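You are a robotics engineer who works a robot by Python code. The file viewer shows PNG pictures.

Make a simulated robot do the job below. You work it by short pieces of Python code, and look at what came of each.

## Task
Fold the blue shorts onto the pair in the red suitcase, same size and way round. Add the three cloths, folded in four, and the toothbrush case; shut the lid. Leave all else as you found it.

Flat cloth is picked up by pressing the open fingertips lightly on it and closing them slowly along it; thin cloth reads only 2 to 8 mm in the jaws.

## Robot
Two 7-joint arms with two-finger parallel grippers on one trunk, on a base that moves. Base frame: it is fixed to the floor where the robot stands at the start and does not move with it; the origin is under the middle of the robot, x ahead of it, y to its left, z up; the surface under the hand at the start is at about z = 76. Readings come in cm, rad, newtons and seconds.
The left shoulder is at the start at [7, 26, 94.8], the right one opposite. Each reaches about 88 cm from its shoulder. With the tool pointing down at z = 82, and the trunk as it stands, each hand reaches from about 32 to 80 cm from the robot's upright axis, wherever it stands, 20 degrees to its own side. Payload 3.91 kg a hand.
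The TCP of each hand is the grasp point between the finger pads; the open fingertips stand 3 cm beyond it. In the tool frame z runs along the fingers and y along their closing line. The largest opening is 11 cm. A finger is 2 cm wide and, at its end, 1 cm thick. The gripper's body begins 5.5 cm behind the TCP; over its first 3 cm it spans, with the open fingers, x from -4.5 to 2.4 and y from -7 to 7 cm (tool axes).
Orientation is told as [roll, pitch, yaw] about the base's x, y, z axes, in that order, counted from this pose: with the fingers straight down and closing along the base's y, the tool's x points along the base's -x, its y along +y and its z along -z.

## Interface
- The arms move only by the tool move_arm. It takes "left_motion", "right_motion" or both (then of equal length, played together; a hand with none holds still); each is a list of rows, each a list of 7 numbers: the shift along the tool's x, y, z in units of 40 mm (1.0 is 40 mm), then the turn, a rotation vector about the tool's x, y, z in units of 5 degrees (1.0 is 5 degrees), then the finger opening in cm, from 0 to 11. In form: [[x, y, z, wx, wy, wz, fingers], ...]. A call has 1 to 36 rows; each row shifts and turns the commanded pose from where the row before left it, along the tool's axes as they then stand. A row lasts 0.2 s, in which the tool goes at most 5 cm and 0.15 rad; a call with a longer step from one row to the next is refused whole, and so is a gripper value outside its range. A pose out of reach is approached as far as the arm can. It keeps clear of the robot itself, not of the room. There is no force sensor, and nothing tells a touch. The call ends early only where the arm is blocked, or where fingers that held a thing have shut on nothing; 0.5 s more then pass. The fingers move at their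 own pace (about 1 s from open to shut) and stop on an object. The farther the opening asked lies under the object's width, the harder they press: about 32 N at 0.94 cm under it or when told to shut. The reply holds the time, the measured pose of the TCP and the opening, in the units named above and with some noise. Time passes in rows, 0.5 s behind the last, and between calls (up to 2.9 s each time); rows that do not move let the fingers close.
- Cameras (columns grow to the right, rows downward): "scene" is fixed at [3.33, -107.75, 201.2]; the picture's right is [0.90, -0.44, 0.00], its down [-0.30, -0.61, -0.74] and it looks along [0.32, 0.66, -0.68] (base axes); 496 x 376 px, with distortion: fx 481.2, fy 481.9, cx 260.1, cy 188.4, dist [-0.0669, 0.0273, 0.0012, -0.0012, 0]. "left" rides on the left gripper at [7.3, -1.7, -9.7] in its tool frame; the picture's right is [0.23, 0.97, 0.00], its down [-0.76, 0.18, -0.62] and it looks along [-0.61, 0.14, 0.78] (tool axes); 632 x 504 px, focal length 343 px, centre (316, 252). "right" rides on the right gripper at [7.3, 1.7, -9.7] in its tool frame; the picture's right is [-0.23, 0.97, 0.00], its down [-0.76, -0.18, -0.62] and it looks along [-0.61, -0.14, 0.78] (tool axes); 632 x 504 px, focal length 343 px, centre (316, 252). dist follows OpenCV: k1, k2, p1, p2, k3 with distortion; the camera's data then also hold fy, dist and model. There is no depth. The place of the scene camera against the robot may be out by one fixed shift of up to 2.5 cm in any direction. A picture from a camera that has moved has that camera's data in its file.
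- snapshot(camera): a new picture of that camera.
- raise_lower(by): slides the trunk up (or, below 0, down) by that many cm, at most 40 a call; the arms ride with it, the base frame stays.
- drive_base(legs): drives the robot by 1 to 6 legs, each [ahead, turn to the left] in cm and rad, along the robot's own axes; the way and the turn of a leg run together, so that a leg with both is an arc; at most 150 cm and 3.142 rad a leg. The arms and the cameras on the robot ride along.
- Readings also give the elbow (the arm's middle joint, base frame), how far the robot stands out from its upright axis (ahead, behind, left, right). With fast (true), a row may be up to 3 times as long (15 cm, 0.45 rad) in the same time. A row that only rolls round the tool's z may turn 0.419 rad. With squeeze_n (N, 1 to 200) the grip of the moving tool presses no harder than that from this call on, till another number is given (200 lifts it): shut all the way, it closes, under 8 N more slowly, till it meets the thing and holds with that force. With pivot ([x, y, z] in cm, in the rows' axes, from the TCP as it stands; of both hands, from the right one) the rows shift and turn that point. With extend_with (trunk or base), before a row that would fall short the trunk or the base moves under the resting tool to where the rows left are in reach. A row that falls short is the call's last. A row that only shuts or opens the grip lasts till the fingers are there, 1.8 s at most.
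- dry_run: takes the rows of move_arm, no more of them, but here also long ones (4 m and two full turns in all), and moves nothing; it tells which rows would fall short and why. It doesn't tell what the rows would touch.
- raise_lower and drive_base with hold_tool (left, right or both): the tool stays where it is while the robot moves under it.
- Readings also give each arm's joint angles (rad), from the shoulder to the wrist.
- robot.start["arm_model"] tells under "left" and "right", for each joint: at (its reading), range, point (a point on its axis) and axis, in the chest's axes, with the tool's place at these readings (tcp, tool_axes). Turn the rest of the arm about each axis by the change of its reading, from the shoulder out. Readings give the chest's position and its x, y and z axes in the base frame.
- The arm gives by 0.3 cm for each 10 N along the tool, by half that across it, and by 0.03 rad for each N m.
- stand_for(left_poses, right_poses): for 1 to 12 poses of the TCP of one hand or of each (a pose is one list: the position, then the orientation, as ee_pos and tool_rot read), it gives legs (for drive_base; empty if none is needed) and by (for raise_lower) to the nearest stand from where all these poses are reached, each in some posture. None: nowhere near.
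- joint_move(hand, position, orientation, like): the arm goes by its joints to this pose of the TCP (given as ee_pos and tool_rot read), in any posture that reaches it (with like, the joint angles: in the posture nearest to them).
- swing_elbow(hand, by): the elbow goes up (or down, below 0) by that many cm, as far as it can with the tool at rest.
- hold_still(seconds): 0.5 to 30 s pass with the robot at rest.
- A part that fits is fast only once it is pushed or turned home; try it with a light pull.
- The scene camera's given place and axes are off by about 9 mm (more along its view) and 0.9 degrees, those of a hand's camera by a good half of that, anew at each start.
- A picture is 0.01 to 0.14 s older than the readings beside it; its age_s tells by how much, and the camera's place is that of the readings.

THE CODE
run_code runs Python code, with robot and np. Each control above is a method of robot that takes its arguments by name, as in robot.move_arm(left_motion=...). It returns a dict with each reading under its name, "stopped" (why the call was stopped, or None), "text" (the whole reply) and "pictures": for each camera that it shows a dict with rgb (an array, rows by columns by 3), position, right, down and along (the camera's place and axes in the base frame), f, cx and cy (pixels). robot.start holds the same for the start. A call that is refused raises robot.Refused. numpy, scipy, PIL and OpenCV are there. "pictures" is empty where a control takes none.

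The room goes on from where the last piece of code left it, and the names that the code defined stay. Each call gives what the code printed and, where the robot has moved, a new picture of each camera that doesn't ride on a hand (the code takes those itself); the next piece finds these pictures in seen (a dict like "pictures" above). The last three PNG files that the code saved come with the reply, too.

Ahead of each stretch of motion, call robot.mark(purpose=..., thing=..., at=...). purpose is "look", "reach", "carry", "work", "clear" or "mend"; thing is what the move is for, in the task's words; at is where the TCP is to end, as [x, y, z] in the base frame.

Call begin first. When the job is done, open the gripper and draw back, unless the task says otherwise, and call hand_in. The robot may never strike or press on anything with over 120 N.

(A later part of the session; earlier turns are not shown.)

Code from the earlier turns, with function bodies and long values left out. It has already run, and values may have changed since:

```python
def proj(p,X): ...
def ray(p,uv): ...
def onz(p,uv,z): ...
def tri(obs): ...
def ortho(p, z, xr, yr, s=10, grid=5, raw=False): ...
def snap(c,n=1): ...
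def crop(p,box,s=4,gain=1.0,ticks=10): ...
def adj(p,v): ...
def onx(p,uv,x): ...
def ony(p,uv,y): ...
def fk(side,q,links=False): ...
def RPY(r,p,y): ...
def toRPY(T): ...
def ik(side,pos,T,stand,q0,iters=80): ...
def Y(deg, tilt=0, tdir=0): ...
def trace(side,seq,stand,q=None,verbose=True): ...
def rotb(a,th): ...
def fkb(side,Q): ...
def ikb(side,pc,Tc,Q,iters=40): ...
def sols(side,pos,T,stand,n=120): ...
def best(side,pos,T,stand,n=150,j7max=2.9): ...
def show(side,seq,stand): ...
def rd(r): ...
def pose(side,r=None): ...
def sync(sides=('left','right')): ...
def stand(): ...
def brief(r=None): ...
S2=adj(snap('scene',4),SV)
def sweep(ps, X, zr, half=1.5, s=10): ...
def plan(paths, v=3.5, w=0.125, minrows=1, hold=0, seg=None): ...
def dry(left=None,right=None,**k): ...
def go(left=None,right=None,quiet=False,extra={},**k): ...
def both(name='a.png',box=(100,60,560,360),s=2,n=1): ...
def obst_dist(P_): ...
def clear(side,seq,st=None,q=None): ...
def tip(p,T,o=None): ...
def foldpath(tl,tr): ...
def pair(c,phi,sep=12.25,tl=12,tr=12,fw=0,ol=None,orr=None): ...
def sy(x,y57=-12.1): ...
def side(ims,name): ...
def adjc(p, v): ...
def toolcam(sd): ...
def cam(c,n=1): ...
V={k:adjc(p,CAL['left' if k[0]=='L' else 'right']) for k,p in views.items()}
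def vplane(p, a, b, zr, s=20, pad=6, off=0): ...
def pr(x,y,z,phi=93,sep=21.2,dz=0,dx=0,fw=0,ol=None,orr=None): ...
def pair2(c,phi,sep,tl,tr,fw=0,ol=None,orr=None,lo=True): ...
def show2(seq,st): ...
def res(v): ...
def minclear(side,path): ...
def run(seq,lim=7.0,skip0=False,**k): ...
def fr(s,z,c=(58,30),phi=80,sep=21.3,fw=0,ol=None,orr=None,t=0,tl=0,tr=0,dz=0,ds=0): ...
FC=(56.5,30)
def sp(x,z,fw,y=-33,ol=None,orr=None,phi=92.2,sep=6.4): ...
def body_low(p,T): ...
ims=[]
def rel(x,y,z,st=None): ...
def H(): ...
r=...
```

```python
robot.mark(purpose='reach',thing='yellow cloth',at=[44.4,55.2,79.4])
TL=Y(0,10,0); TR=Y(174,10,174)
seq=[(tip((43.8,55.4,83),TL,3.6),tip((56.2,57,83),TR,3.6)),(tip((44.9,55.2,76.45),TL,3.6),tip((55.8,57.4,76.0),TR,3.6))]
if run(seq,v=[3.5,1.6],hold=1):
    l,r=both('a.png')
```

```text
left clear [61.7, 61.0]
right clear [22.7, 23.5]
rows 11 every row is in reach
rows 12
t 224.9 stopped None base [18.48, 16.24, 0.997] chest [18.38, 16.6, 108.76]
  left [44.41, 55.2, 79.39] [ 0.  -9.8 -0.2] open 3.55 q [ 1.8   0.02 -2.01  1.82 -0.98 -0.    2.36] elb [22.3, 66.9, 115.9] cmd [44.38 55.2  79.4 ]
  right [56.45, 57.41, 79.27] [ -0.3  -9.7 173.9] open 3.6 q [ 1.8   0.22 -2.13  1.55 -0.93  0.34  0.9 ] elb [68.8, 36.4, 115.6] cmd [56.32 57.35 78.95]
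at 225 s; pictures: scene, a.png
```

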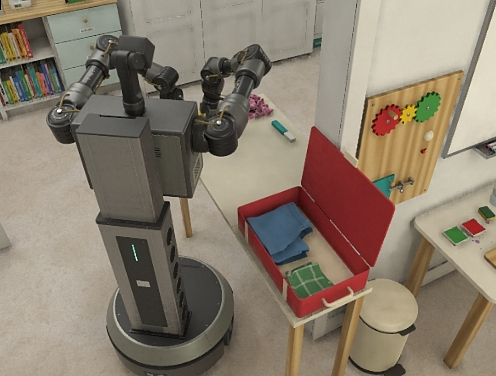

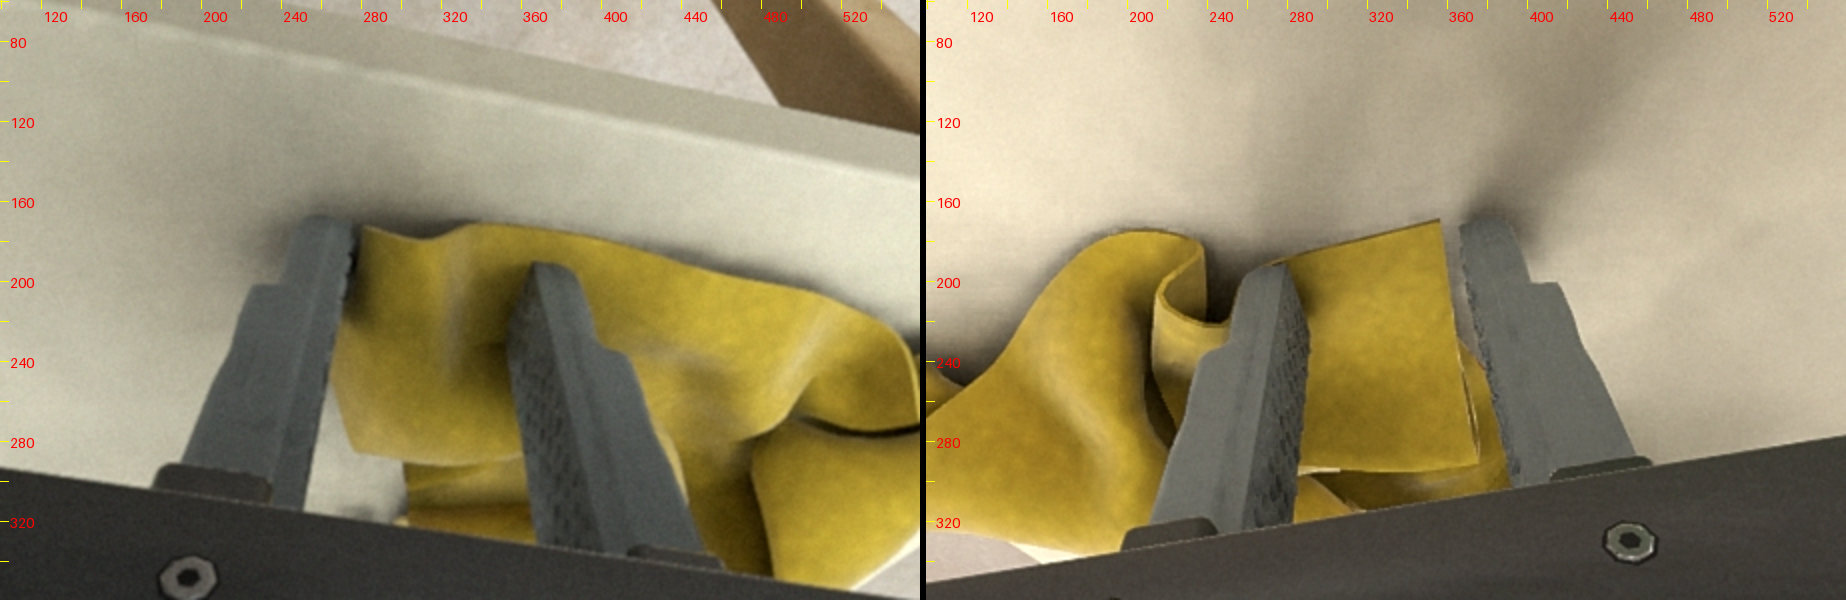

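```python
go([(None,None,0)],[(None,None,0)],seg=[5],hold=2)
l,r=both('a.png')
```

```text
rows 8
t 229.8 stopped None base [18.48, 16.24, 0.997] chest [18.34, 16.62, 108.74]
  left [44.32, 55.21, 79.52] [  0.3 -10.1  -0.1] open 0.28 q [ 1.8   0.02 -2.01  1.83 -0.98 -0.02  2.37] elb [22.2, 66.9, 116.0] cmd [44.38 55.2  79.4 ]
  right [56.37, 57.48, 79.29] [ -0.3 -10.2 174.1] open 0.25 q [ 1.8   0.22 -2.13  1.54 -0.92  0.34  0.89] elb [68.9, 36.3, 115.5] cmd [56.32 57.35 78.95]
at 230 s; pictures: scene, a.png
```

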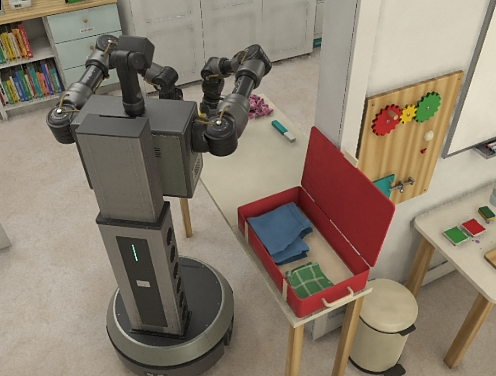

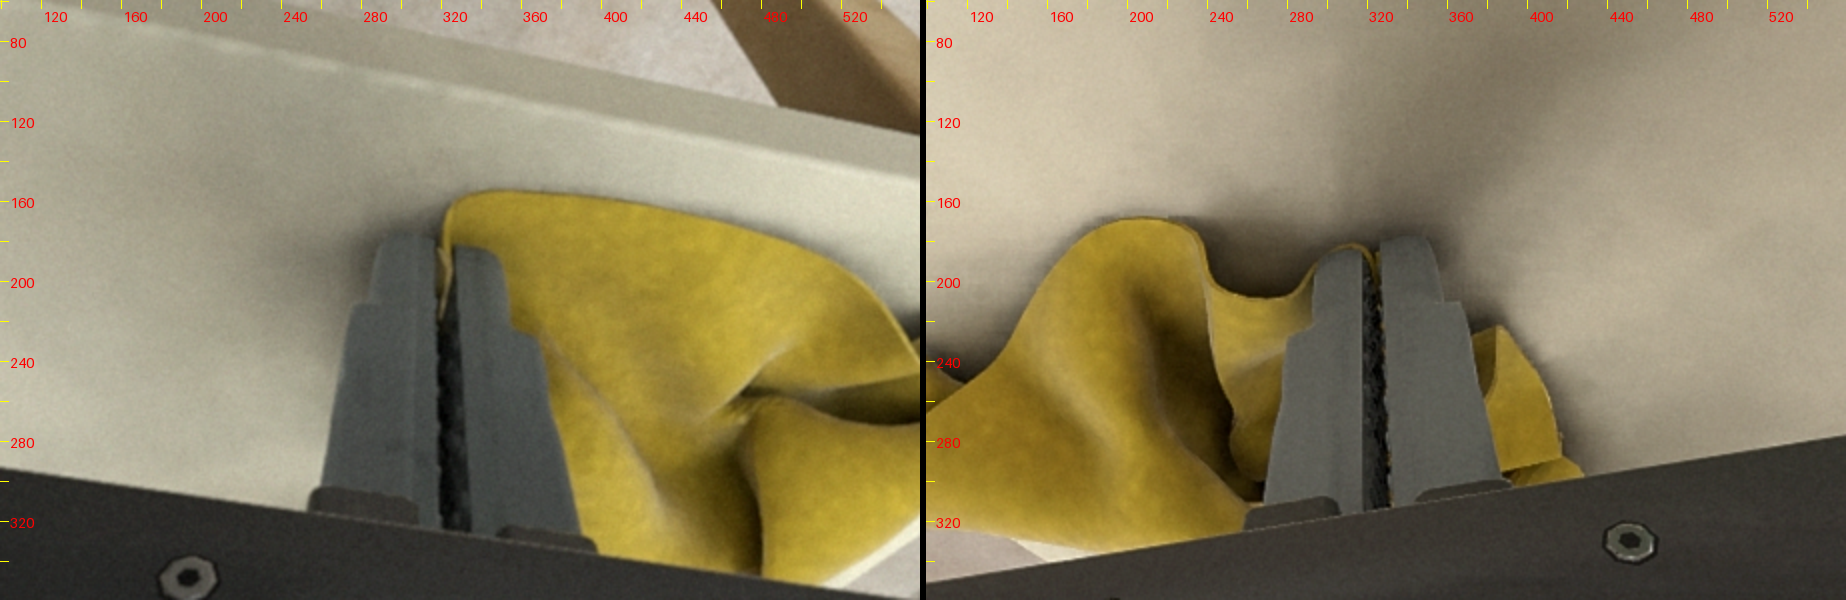

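```python
robot.mark(purpose='work',thing='yellow cloth',at=[47,55,107])
seq=[pair2((50.2,57,84),187,12.5,9,9),pair2((49.5,57,95),165,16,5,5),pair2((46.5,54.5,104),138,19,0,0)]
if run(seq,v=2.8,w=0.1):
    l=cam('left');r=cam('right');Sx=cam('scene',1)
    crop(Sx,(140,30,280,170),7,1.1).save('c.png'); side([crop(l,(160,0,500,330),2,1.1,ticks=20),crop(r,(160,0,500,330),2,1.1,ticks=20)],'e.png')
```

```text
left clear [61.3, 63.2, 64.6]
right clear [24.0, 22.9, 22.0]
rows 13 every row is in reach
rows 13
t 232.9 stopped None base [18.48, 16.24, 0.997] chest [18.38, 16.68, 108.73]
  left [39.41, 60.96, 107.04] [ -0.1   0.1 -42. ] open 0.28 q [ 2.39  0.11 -1.99  1.65 -1.18  0.79  1.37] elb [13.9, 59.9, 135.6] cmd [ 39.44  60.86 107.  ]
  right [53.59, 48.17, 107.02] [ -0.2   0.2 138.1] open 0.25 q [ 2.44  0.28 -1.98  1.88 -1.18  0.74  1.73] elb [64.2, 25.2, 136.2] cmd [ 53.56  48.14 107.  ]
at 234 s; pictures: scene, c.png, e.png
```

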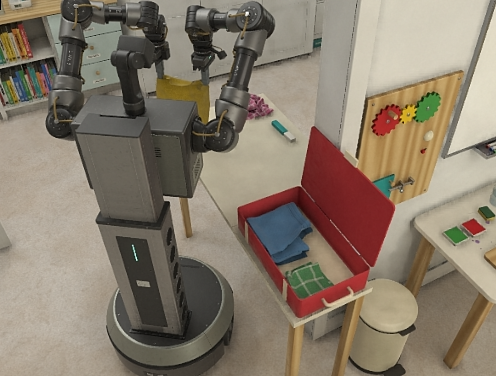

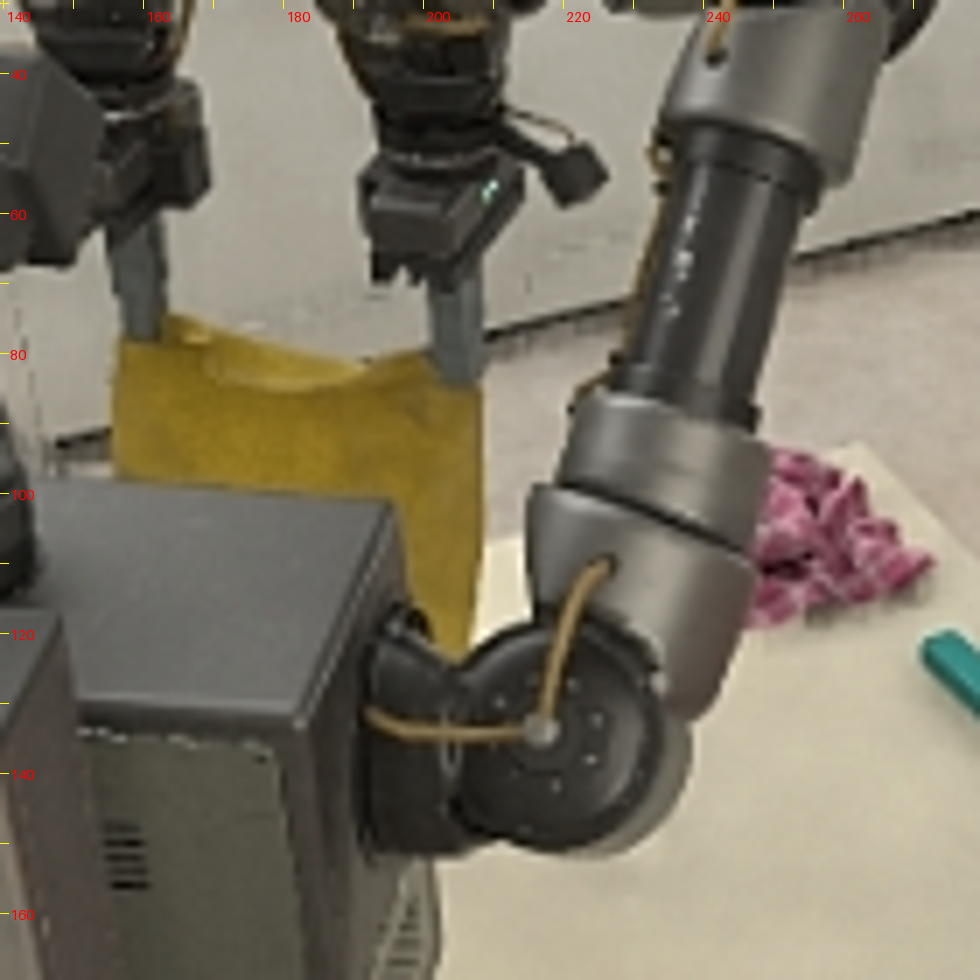

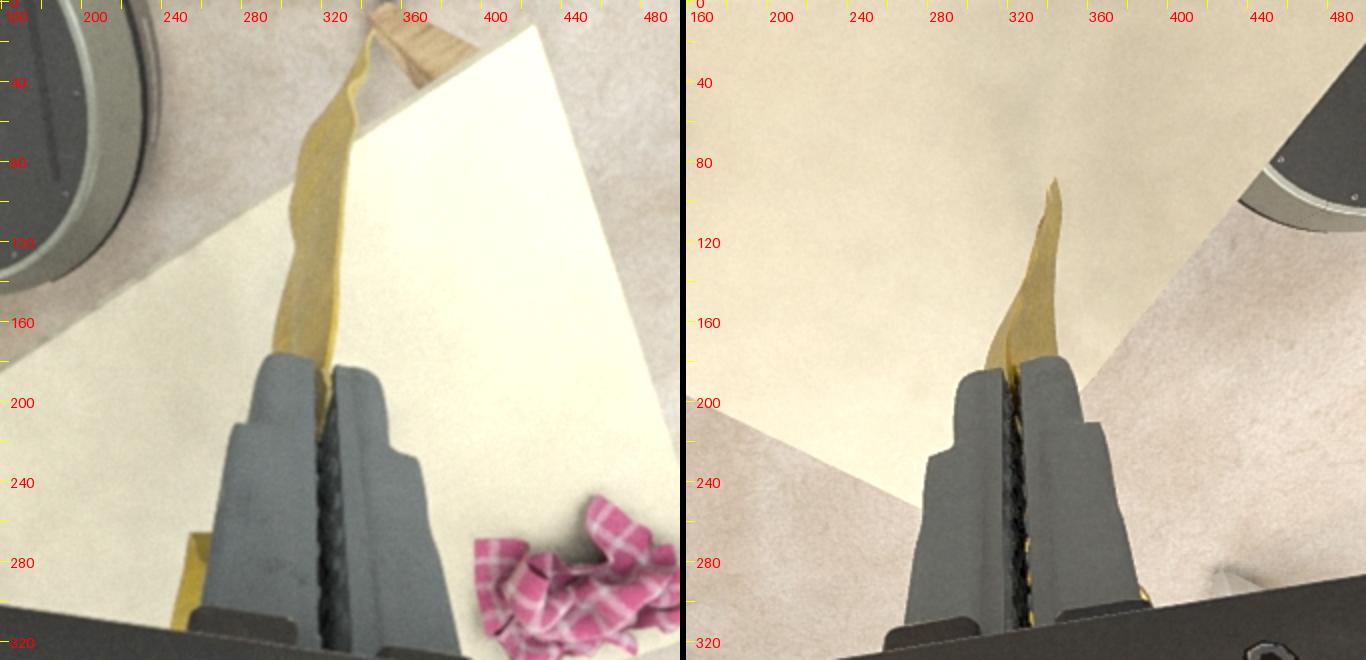

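```python
PK2=l
r=rd(robot.drive_base(legs=[[-14,0],[0,-0.535]])); sync(); brief()
l=cam('left');r=cam('right');Sx=cam('scene',2)
crop(Sx,(170,60,290,190),8,1.1).save('c.png'); side([crop(l,(160,0,500,330),2,1.1,ticks=20),crop(r,(160,0,500,330),2,1.1,ticks=20)],'e.png')
```

```text
t 238.6 stopped None base [10.75, 4.92, 0.467] chest [10.73, 4.91, 108.73]
  left [51.25, 32.42, 106.92] [ -0.2   0.  -72.4] open 0.28 q [ 2.39  0.11 -1.99  1.66 -1.18  0.78  1.37] elb [28.8, 44.4, 135.5] cmd [ 51.25  32.42 106.92]
  right [57.02, 14.28, 106.93] [  0.   -0.1 107.4] open 0.25 q [ 2.43  0.29 -1.97  1.88 -1.18  0.74  1.73] elb [54.7, -11.1, 136.0] cmd [ 57.02  14.28 106.93]
at 240 s; pictures: scene, c.png, e.png
```

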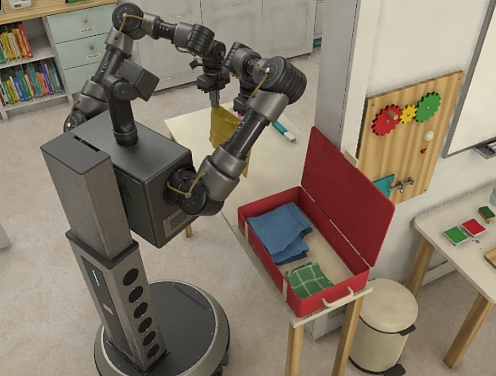

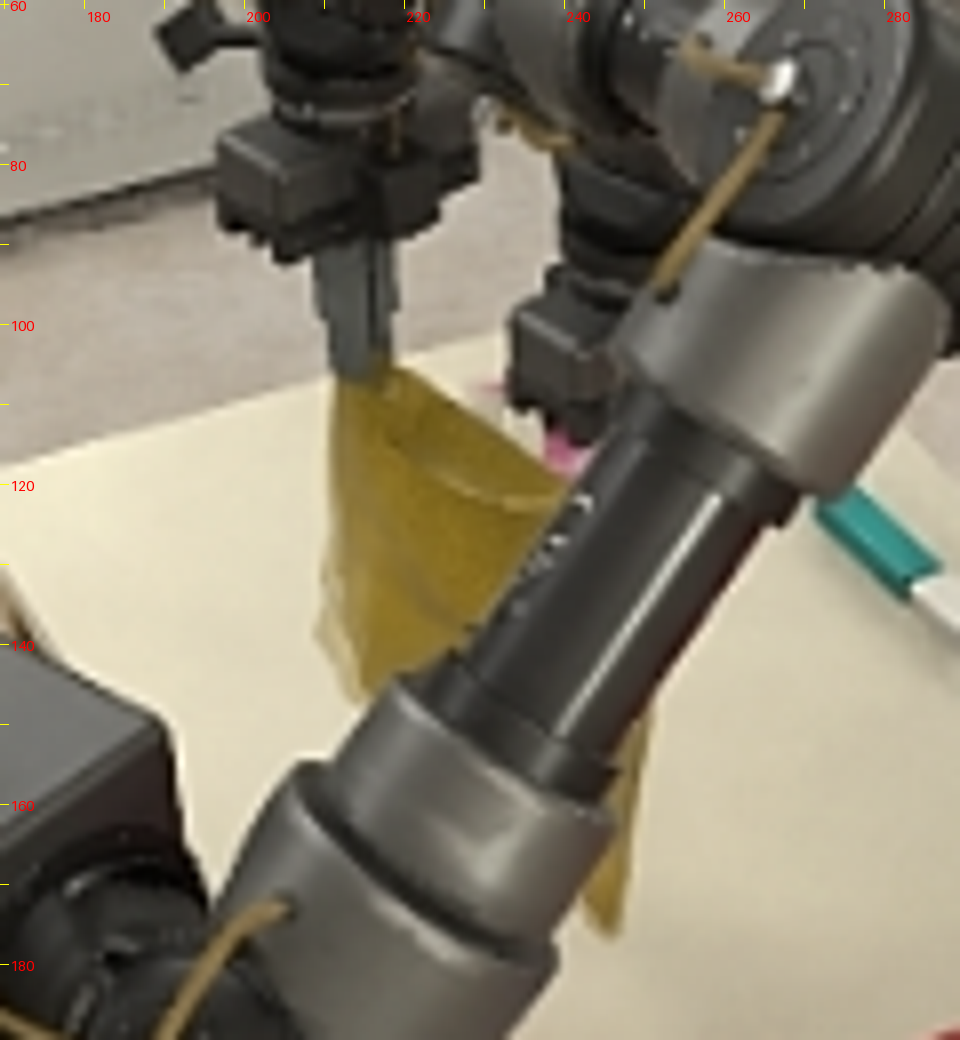

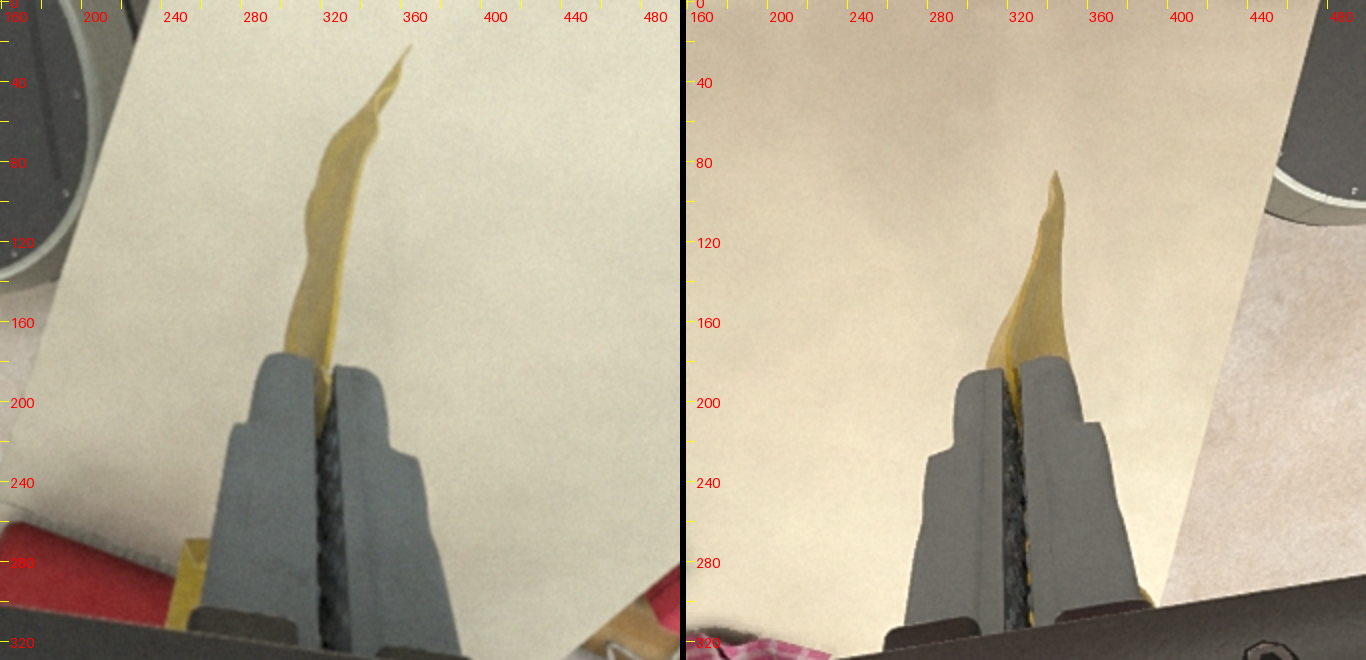

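```python
l=cam('left');r=cam('right');Sx=cam('scene',3)
def toptip(p,box,test):
    a=p['rgb'][box[1]:box[3],box[0]:box[2]].astype(int); m=test(a); ys,xs=np.where(m); i=ys.min(); return (xs[ys<=i+1].mean()+box[0],i+box[1]-1.0)
yel=lambda a:(a[...,0]-a[...,2]>62)
ul=toptip(l,(280,0,420,170),yel); ur=toptip(r,(280,0,420,170),yel); print(ul,ur)
crop(Sx,(195,95,265,185),12,1.1).save('c.png')
print(tri([(r,ur),(Sx,(245.3,177))]))
```

```text
(np.float64(345.6666666666667), np.float64(25.0)) (np.float64(339.6666666666667), np.float64(89.0))
(array([55.2 , 14.76, 82.14]), [array([0.6, 0.5]), array([0.2, 0. ])])
at 240 s; pictures: c.png
```

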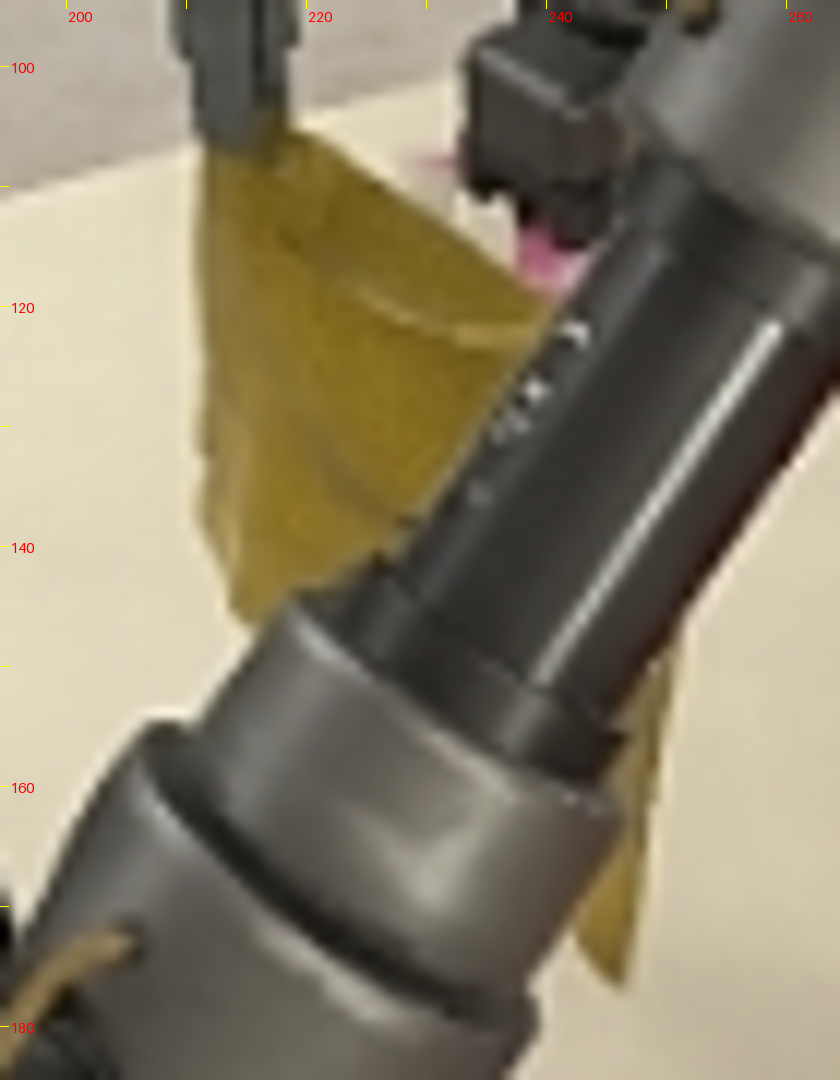

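```python
print(onz(l,ul,84.2),pose('left')[0])
robot.mark(purpose='work',thing='yellow cloth',at=[63.9,28.7,87.3])
K=dict(sep=21.7,dz=-2)
seq=[fr(-6.5,101,FC,phi=90,sep=21,dz=-1.3,t=-2.5),fr(-8.3,98,FC,**K),fr(-4.8,95.5,FC,**K),fr(0.5,91,FC,**K),fr(7.5,84.3,FC,**K)]
if run(seq,v=[2.6,2,1.6,1.9,1.9],w=0.1):
    l=cam('left');r=cam('right')
    side([ortho(l,76.2,(44,72),(22,48),s=26),ortho(r,76.2,(44,72),(12,38),s=26)],'d.png')
```

```text
[51.02 37.48 84.2 ] [ 51.25  32.42 106.92]
left clear [38.5, 43.2, 42.6, 39.2, 34.9]
right clear [16.6, 16.7, 14.9, 12.1, 8.9]
rows 19 every row is in reach
rows 19
t 244.7 stopped None base [10.75, 4.92, 0.467] chest [10.76, 4.83, 108.77]
  left [65.83, 39.27, 86.35] [ -0.1   0.2 -99.9] open 0.28 q [ 1.86 -0.14 -2.27  0.91 -1.12  0.67  0.46] elb [41.0, 40.7, 117.4] cmd [65.77 39.38 86.3 ]
  right [61.99, 18.05, 88.26] [ 0.2 -0.3 80.1] open 0.25 q [ 2.03  0.21 -2.11  1.77 -1.06  0.36  2.17] elb [61.7, -4.5, 124.1] cmd [62.   18.01 88.3 ]
at 245 s; pictures: scene, d.png
```

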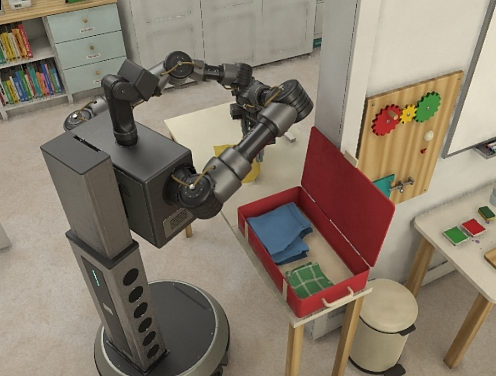

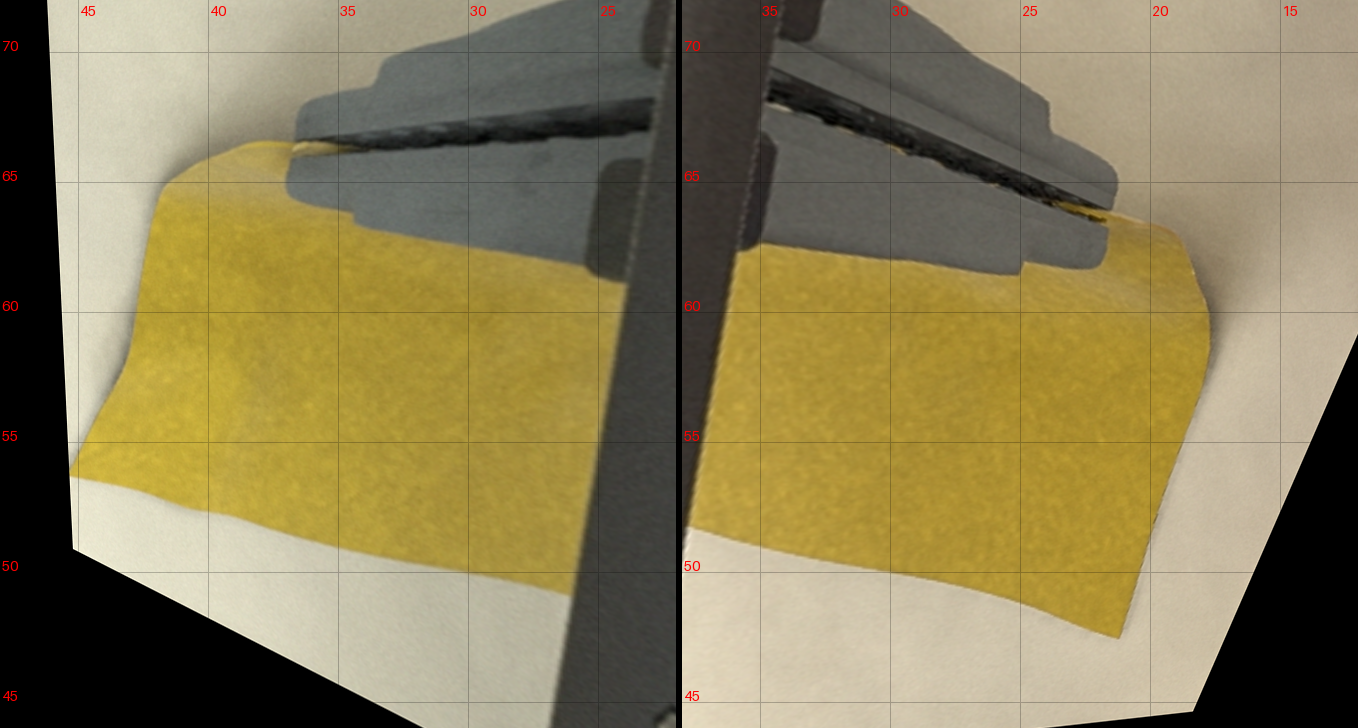

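```python
robot.mark(purpose='work',thing='yellow cloth',at=[54.3,31.8,82.3])
def hp(pl,pr_,phi,fwl,fwr,ol=None,orr=None):
    f=phi-90
    return tip(pl,Y(phi+180,fwl,f),ol),tip(pr_,Y(phi,fwr,f),orr)
seq=[hp((63,40.6,83.3),(57.5,19.6,84.3),77,-4,-3),hp((59.6,41.7,81.7),(53.2,20.8,81.4),75,-10,-6),hp((57.7,42.2,79.9),(50.8,21.4,79),74.5,-15,-9)]
if run(seq,v=1.7,quiet=True):
    l=cam('left');r=cam('right')
    side([crop(l,(140,0,560,330),2,1.0,ticks=20),crop(r,(140,0,560,330),2,1.1,ticks=20)],'d.png')
```

```text
left clear [35.2, 35.9, 35.6]
right clear [8.8, 8.4, 7.9]
rows 9 every row is in reach
at 247 s; pictures: scene, d.png
```

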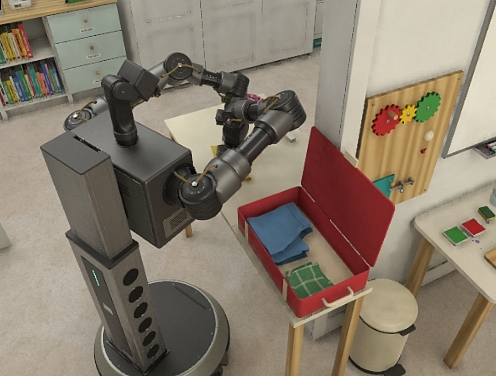

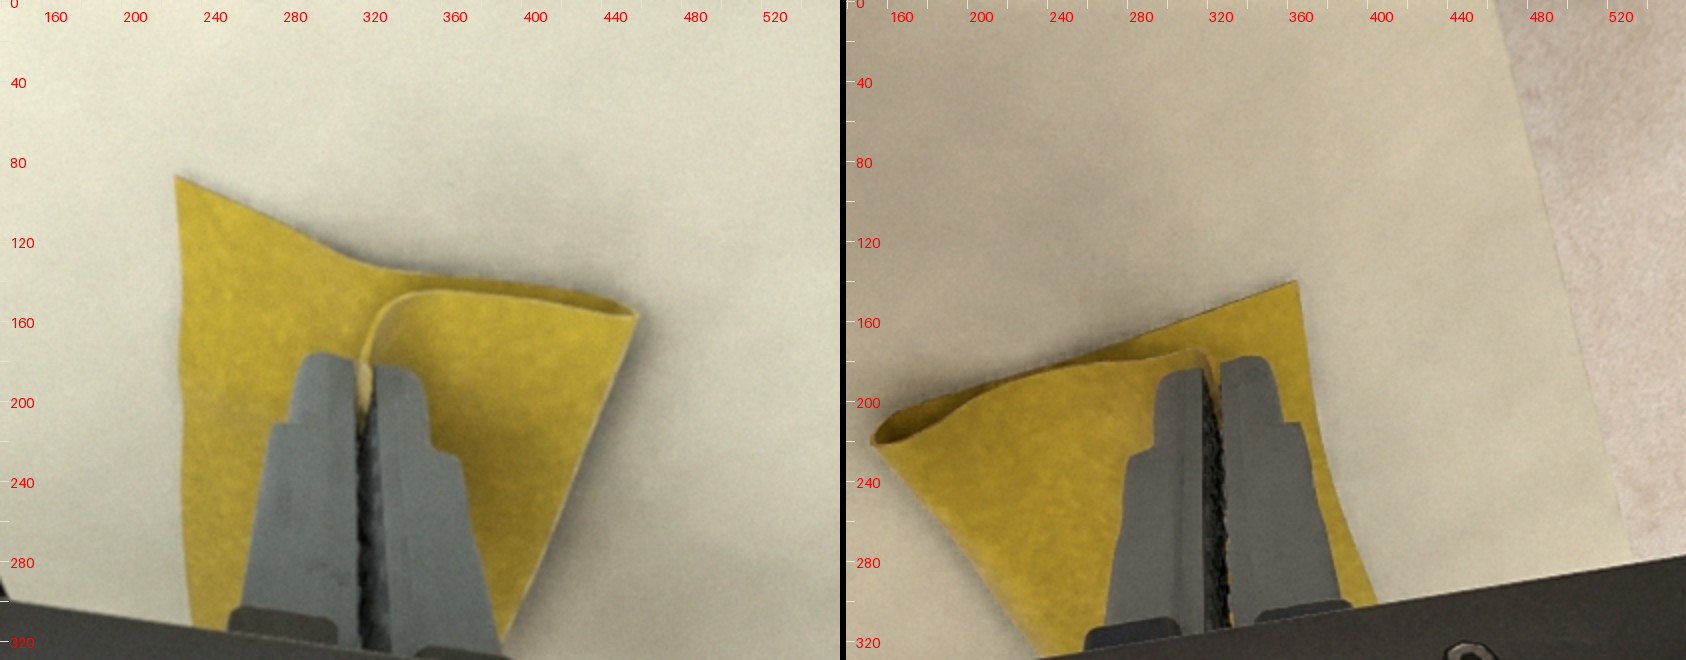

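```python
a=onz(l,(221,87),76.15); b=onz(l,(451,157),76.8); c=onz(r,(365,140),76.15); d=onz(r,(152,220),76.8)
print(a,b,np.linalg.norm((b-a)[:2]),c,d,np.linalg.norm((d-c)[:2]))
```

```text
[52.21 45.88 76.15] [63.03 43.21 76.8 ] 11.140275672130638 [48.03 21.28 76.15] [58.82 18.83 76.8 ] 11.055982146201027
at 247 s; pictures: none, as the robot has not moved
```

```python
robot.mark(purpose='clear',thing='yellow cloth',at=[55,32,90])
go([(None,None,4)],[(None,None,4)],quiet=True)
robot.mark(purpose='reach',thing='yellow cloth',at=[55.3,32.3,79.3])
seq=[pair2((54.6,32,85),79,21,0,0,-6,5,5),pair2((55,32.2,89),123,17,9,9,0,6,6),pair2((55.3,32.3,90),168,12,18,18,0,6.5,6.5)]
if run(seq,v=3.5,w=0.14):
    l=cam('left',2);r=cam('right',2)
    side([ortho(l,76.6,(43,69),(14,50),s=22),ortho(r,76.6,(43,69),(14,50),s=22)],'d.png')
```

```text
left clear [37.1, 42.5, 42.5]
right clear [8.9, 9.8, 10.5]
rows 15 every row is in reach
rows 15
t 251.2 stopped None base [10.75, 4.92, 0.467] chest [10.75, 4.83, 108.65]
  left [48.49, 33.63, 92.88] [  0.1 -18.2 -12. ] open 6.47 q [ 1.97  0.38 -1.74  2.16 -1.21  0.01  2.71] elb [30.4, 56.2, 122.3] cmd [48.52 33.74 92.85]
  right [62.08, 30.83, 92.95] [ -0.2 -18.  168.3] open 6.55 q [ 2.06 -0.1  -2.34  1.18 -0.72  1.02  0.62] elb [56.4, 5.6, 124.2] cmd [62.08 30.86 92.85]
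at 251 s; pictures: scene, d.png
```

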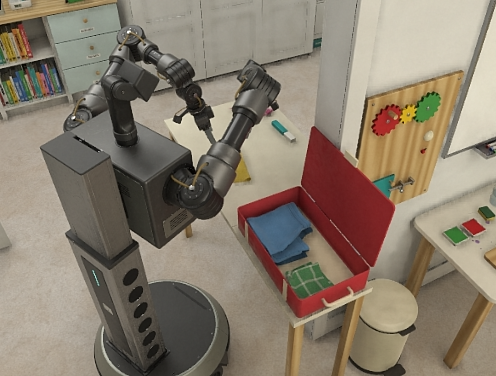

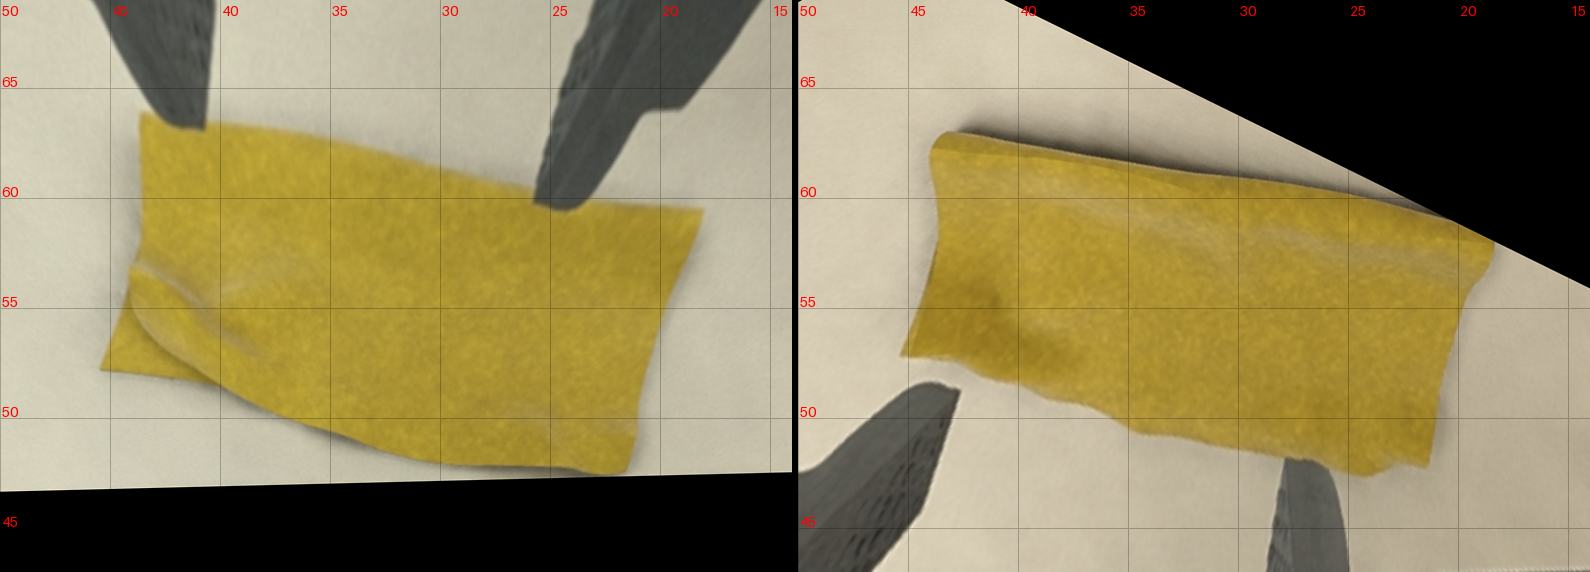

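```python
side([crop(l,(330,60,600,300),3,1.05,ticks=20),crop(r,(30,60,300,300),3,1.2,ticks=20)],'a.png')
```

```text
at 251 s; pictures: a.png
```

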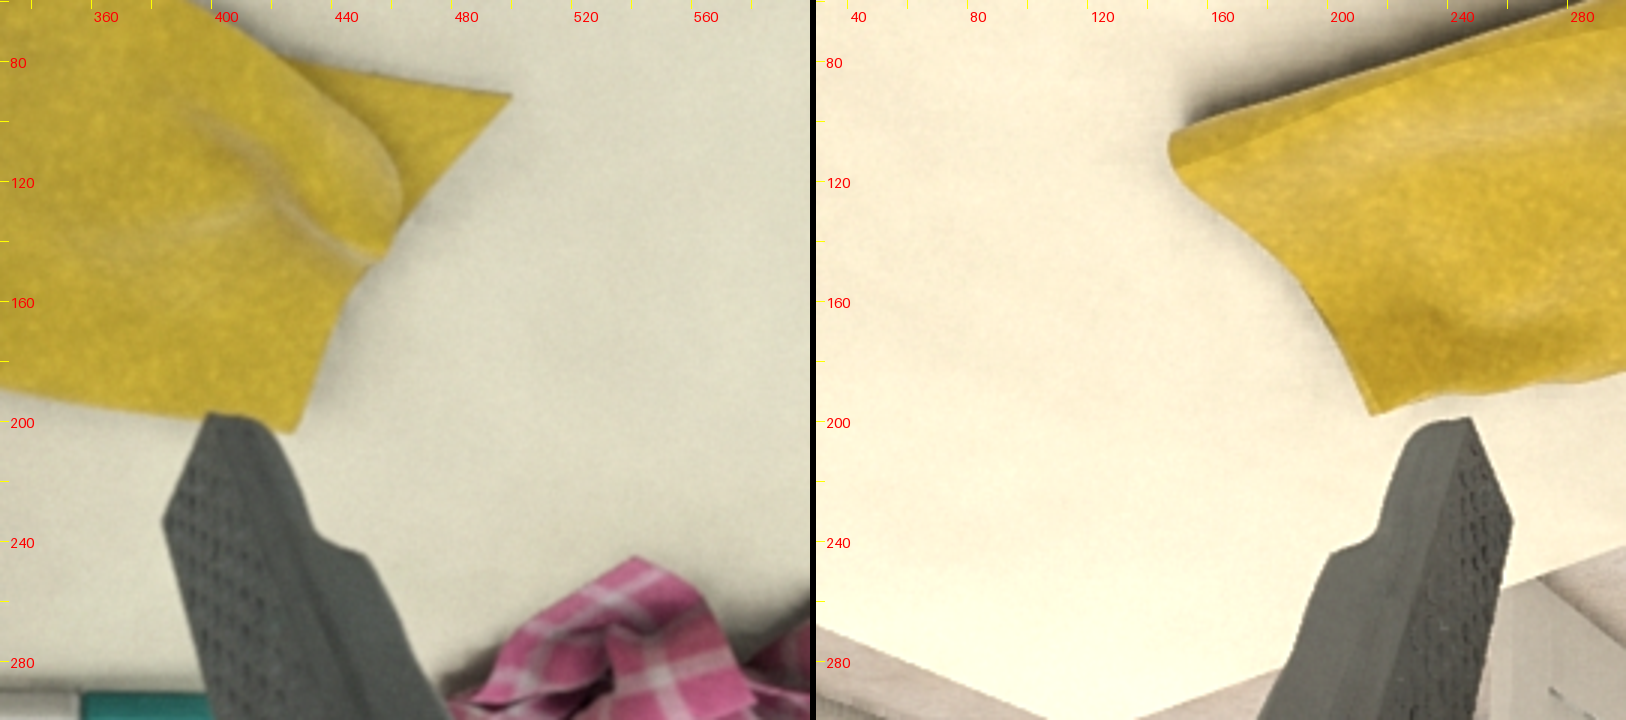

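```python
C2=(55.6,32.0)
seq=[pair2((*C2,81),170,7.2,20,20,0,6.6,6.6),pair2((*C2,76.2),170,6.4,20,20,0,6.6,6.6)]
if run(seq,v=[2.8,1.4],hold=1):
    l,r=both('a.png')
    go([(None,None,0)],[(None,None,0)],seg=[10],hold=2)
    l,r=both('b.png')
```

```text
left clear [40.4, 40.0]
right clear [13.5, 13.3]
rows 8 every row is in reach
rows 9
t 253.0 stopped None base [10.75, 4.92, 0.469] chest [10.6, 4.75, 108.8]
  left [51.45, 32.66, 79.42] [  0.2 -20.4  -9.9] open 6.47 q [ 1.67  0.3  -1.88  2.01 -1.09 -0.34  2.59] elb [34.6, 55.1, 111.7] cmd [51.44 32.73 79.02]
  right [59.75, 31.25, 79.37] [ -0.2 -20.  170.3] open 6.53 q [ 1.78 -0.12 -2.29  1.13 -0.75  0.8   0.52] elb [58.6, 7.5, 114.4] cmd [59.76 31.27 79.02]
rows 13
t 266.8 stopped None base [10.75, 4.92, 0.467] chest [10.64, 4.78, 108.76]
  left [51.51, 32.57, 79.43] [  0.1 -20.3  -9.9] open 0.4 q [ 1.67  0.29 -1.88  2.01 -1.1  -0.33  2.6 ] elb [34.7, 55.1, 111.6] cmd [51.44 32.73 79.02]
  right [59.68, 31.26, 79.4] [ -0.4 -20.2 170.2] open 0.4 q [ 1.78 -0.11 -2.28  1.14 -0.76  0.79  0.52] elb [58.7, 7.3, 114.4] cmd [59.76 31.27 79.02]
at 267 s; pictures: scene, a.png, b.png
```

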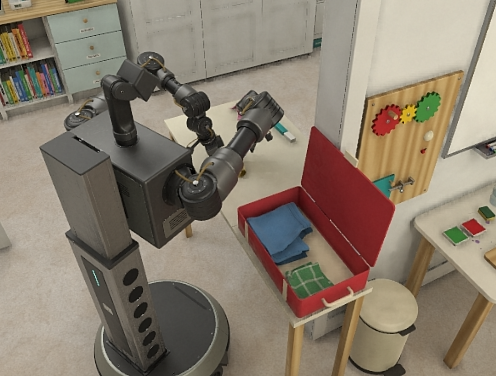

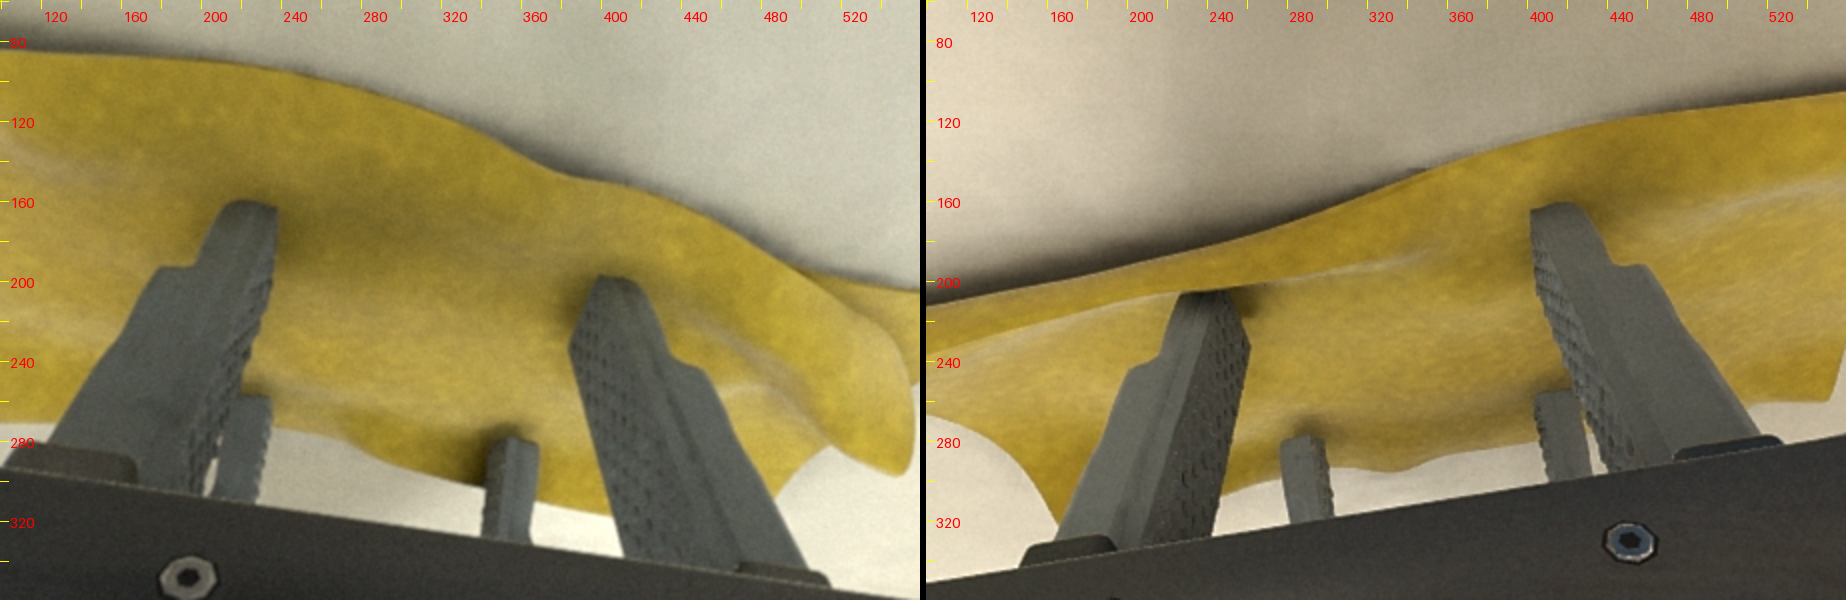

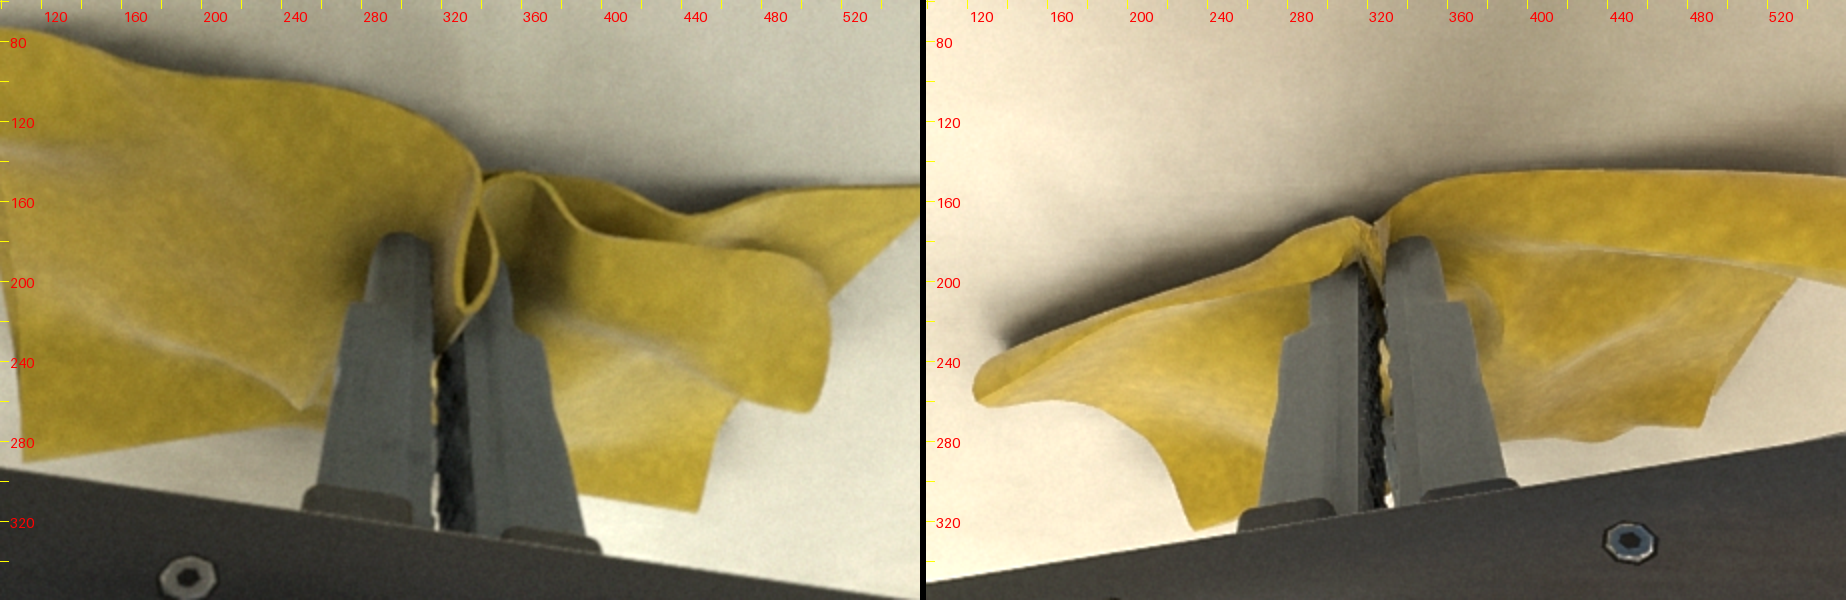

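```python
robot.mark(purpose='carry',thing='yellow cloth',at=[52,-33,84])
if run([pair2((*C2,82),170,6.4,20,20)],v=1.5):
    l,r=both('c.png',box=(100,20,560,360))
```

```text
left clear [40.1]
right clear [13.5]
rows 5 every row is in reach
rows 5
t 268.2 stopped None base [10.75, 4.92, 0.467] chest [10.76, 4.85, 108.72]
  left [51.51, 32.67, 84.83] [  0.1 -20.2  -9.9] open 0.38 q [ 1.79  0.3  -1.83  2.06 -1.15 -0.22  2.66] elb [33.9, 55.1, 116.0] cmd [51.44 32.73 84.82]
  right [59.69, 31.22, 84.88] [ -0.2 -20.  170.1] open 0.33 q [ 1.88 -0.09 -2.24  1.19 -0.8   0.85  0.53] elb [58.4, 6.4, 118.3] cmd [59.76 31.27 84.82]
at 268 s; pictures: scene, c.png
```

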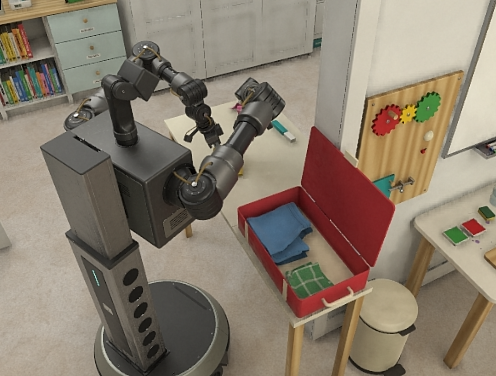

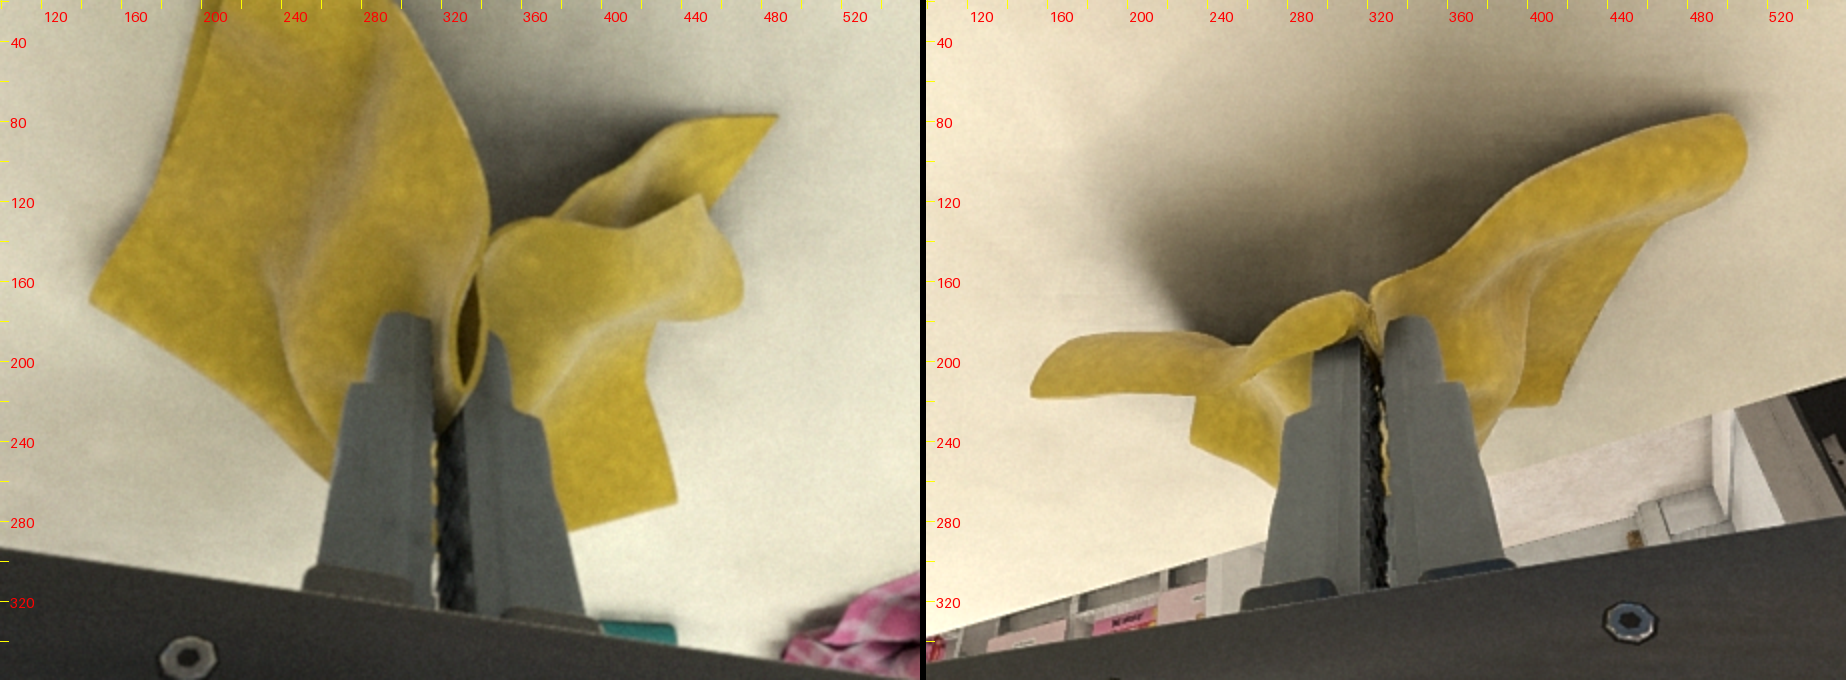

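```python
h=stand()[2]; c=np.array(stand()[:2])+42.5*np.array([np.cos(h+0.02),np.sin(h+0.02)])
seq=[pair2((54.5,31,89),166,6.4,20,20),pair2((c[0],c[1],99.5),np.degrees(h)+118,6.4,20,20)]
if run(seq,v=2.5,w=0.11):
    l,r=both('b.png',box=(100,0,560,340)); Sx=cam('scene',2); crop(Sx,(180,105,260,175),10,1.1).save('c.png')
```

```text
left clear [40.2, 40.7]
right clear [12.2, 10.1]
rows 10 every row is in reach
rows 10
t 270.8 stopped None base [10.75, 4.92, 0.467] chest [10.78, 4.86, 108.73]
  left [44.93, 27.08, 102.3] [  0.2 -20.2 -35.1] open 0.38 q [ 2.13  0.36 -1.54  2.23 -1.17  0.27  2.51] elb [28.2, 54.4, 128.2] cmd [ 44.87  27.18 102.32]
  right [51.78, 22.28, 102.32] [ -0.2 -20.3 145. ] open 0.33 q [ 2.16  0.3  -1.8   1.85 -0.97  0.67  1.28] elb [60.2, -8.5, 128.8] cmd [ 51.77  22.3  102.32]
at 272 s; pictures: scene, b.png, c.png
```

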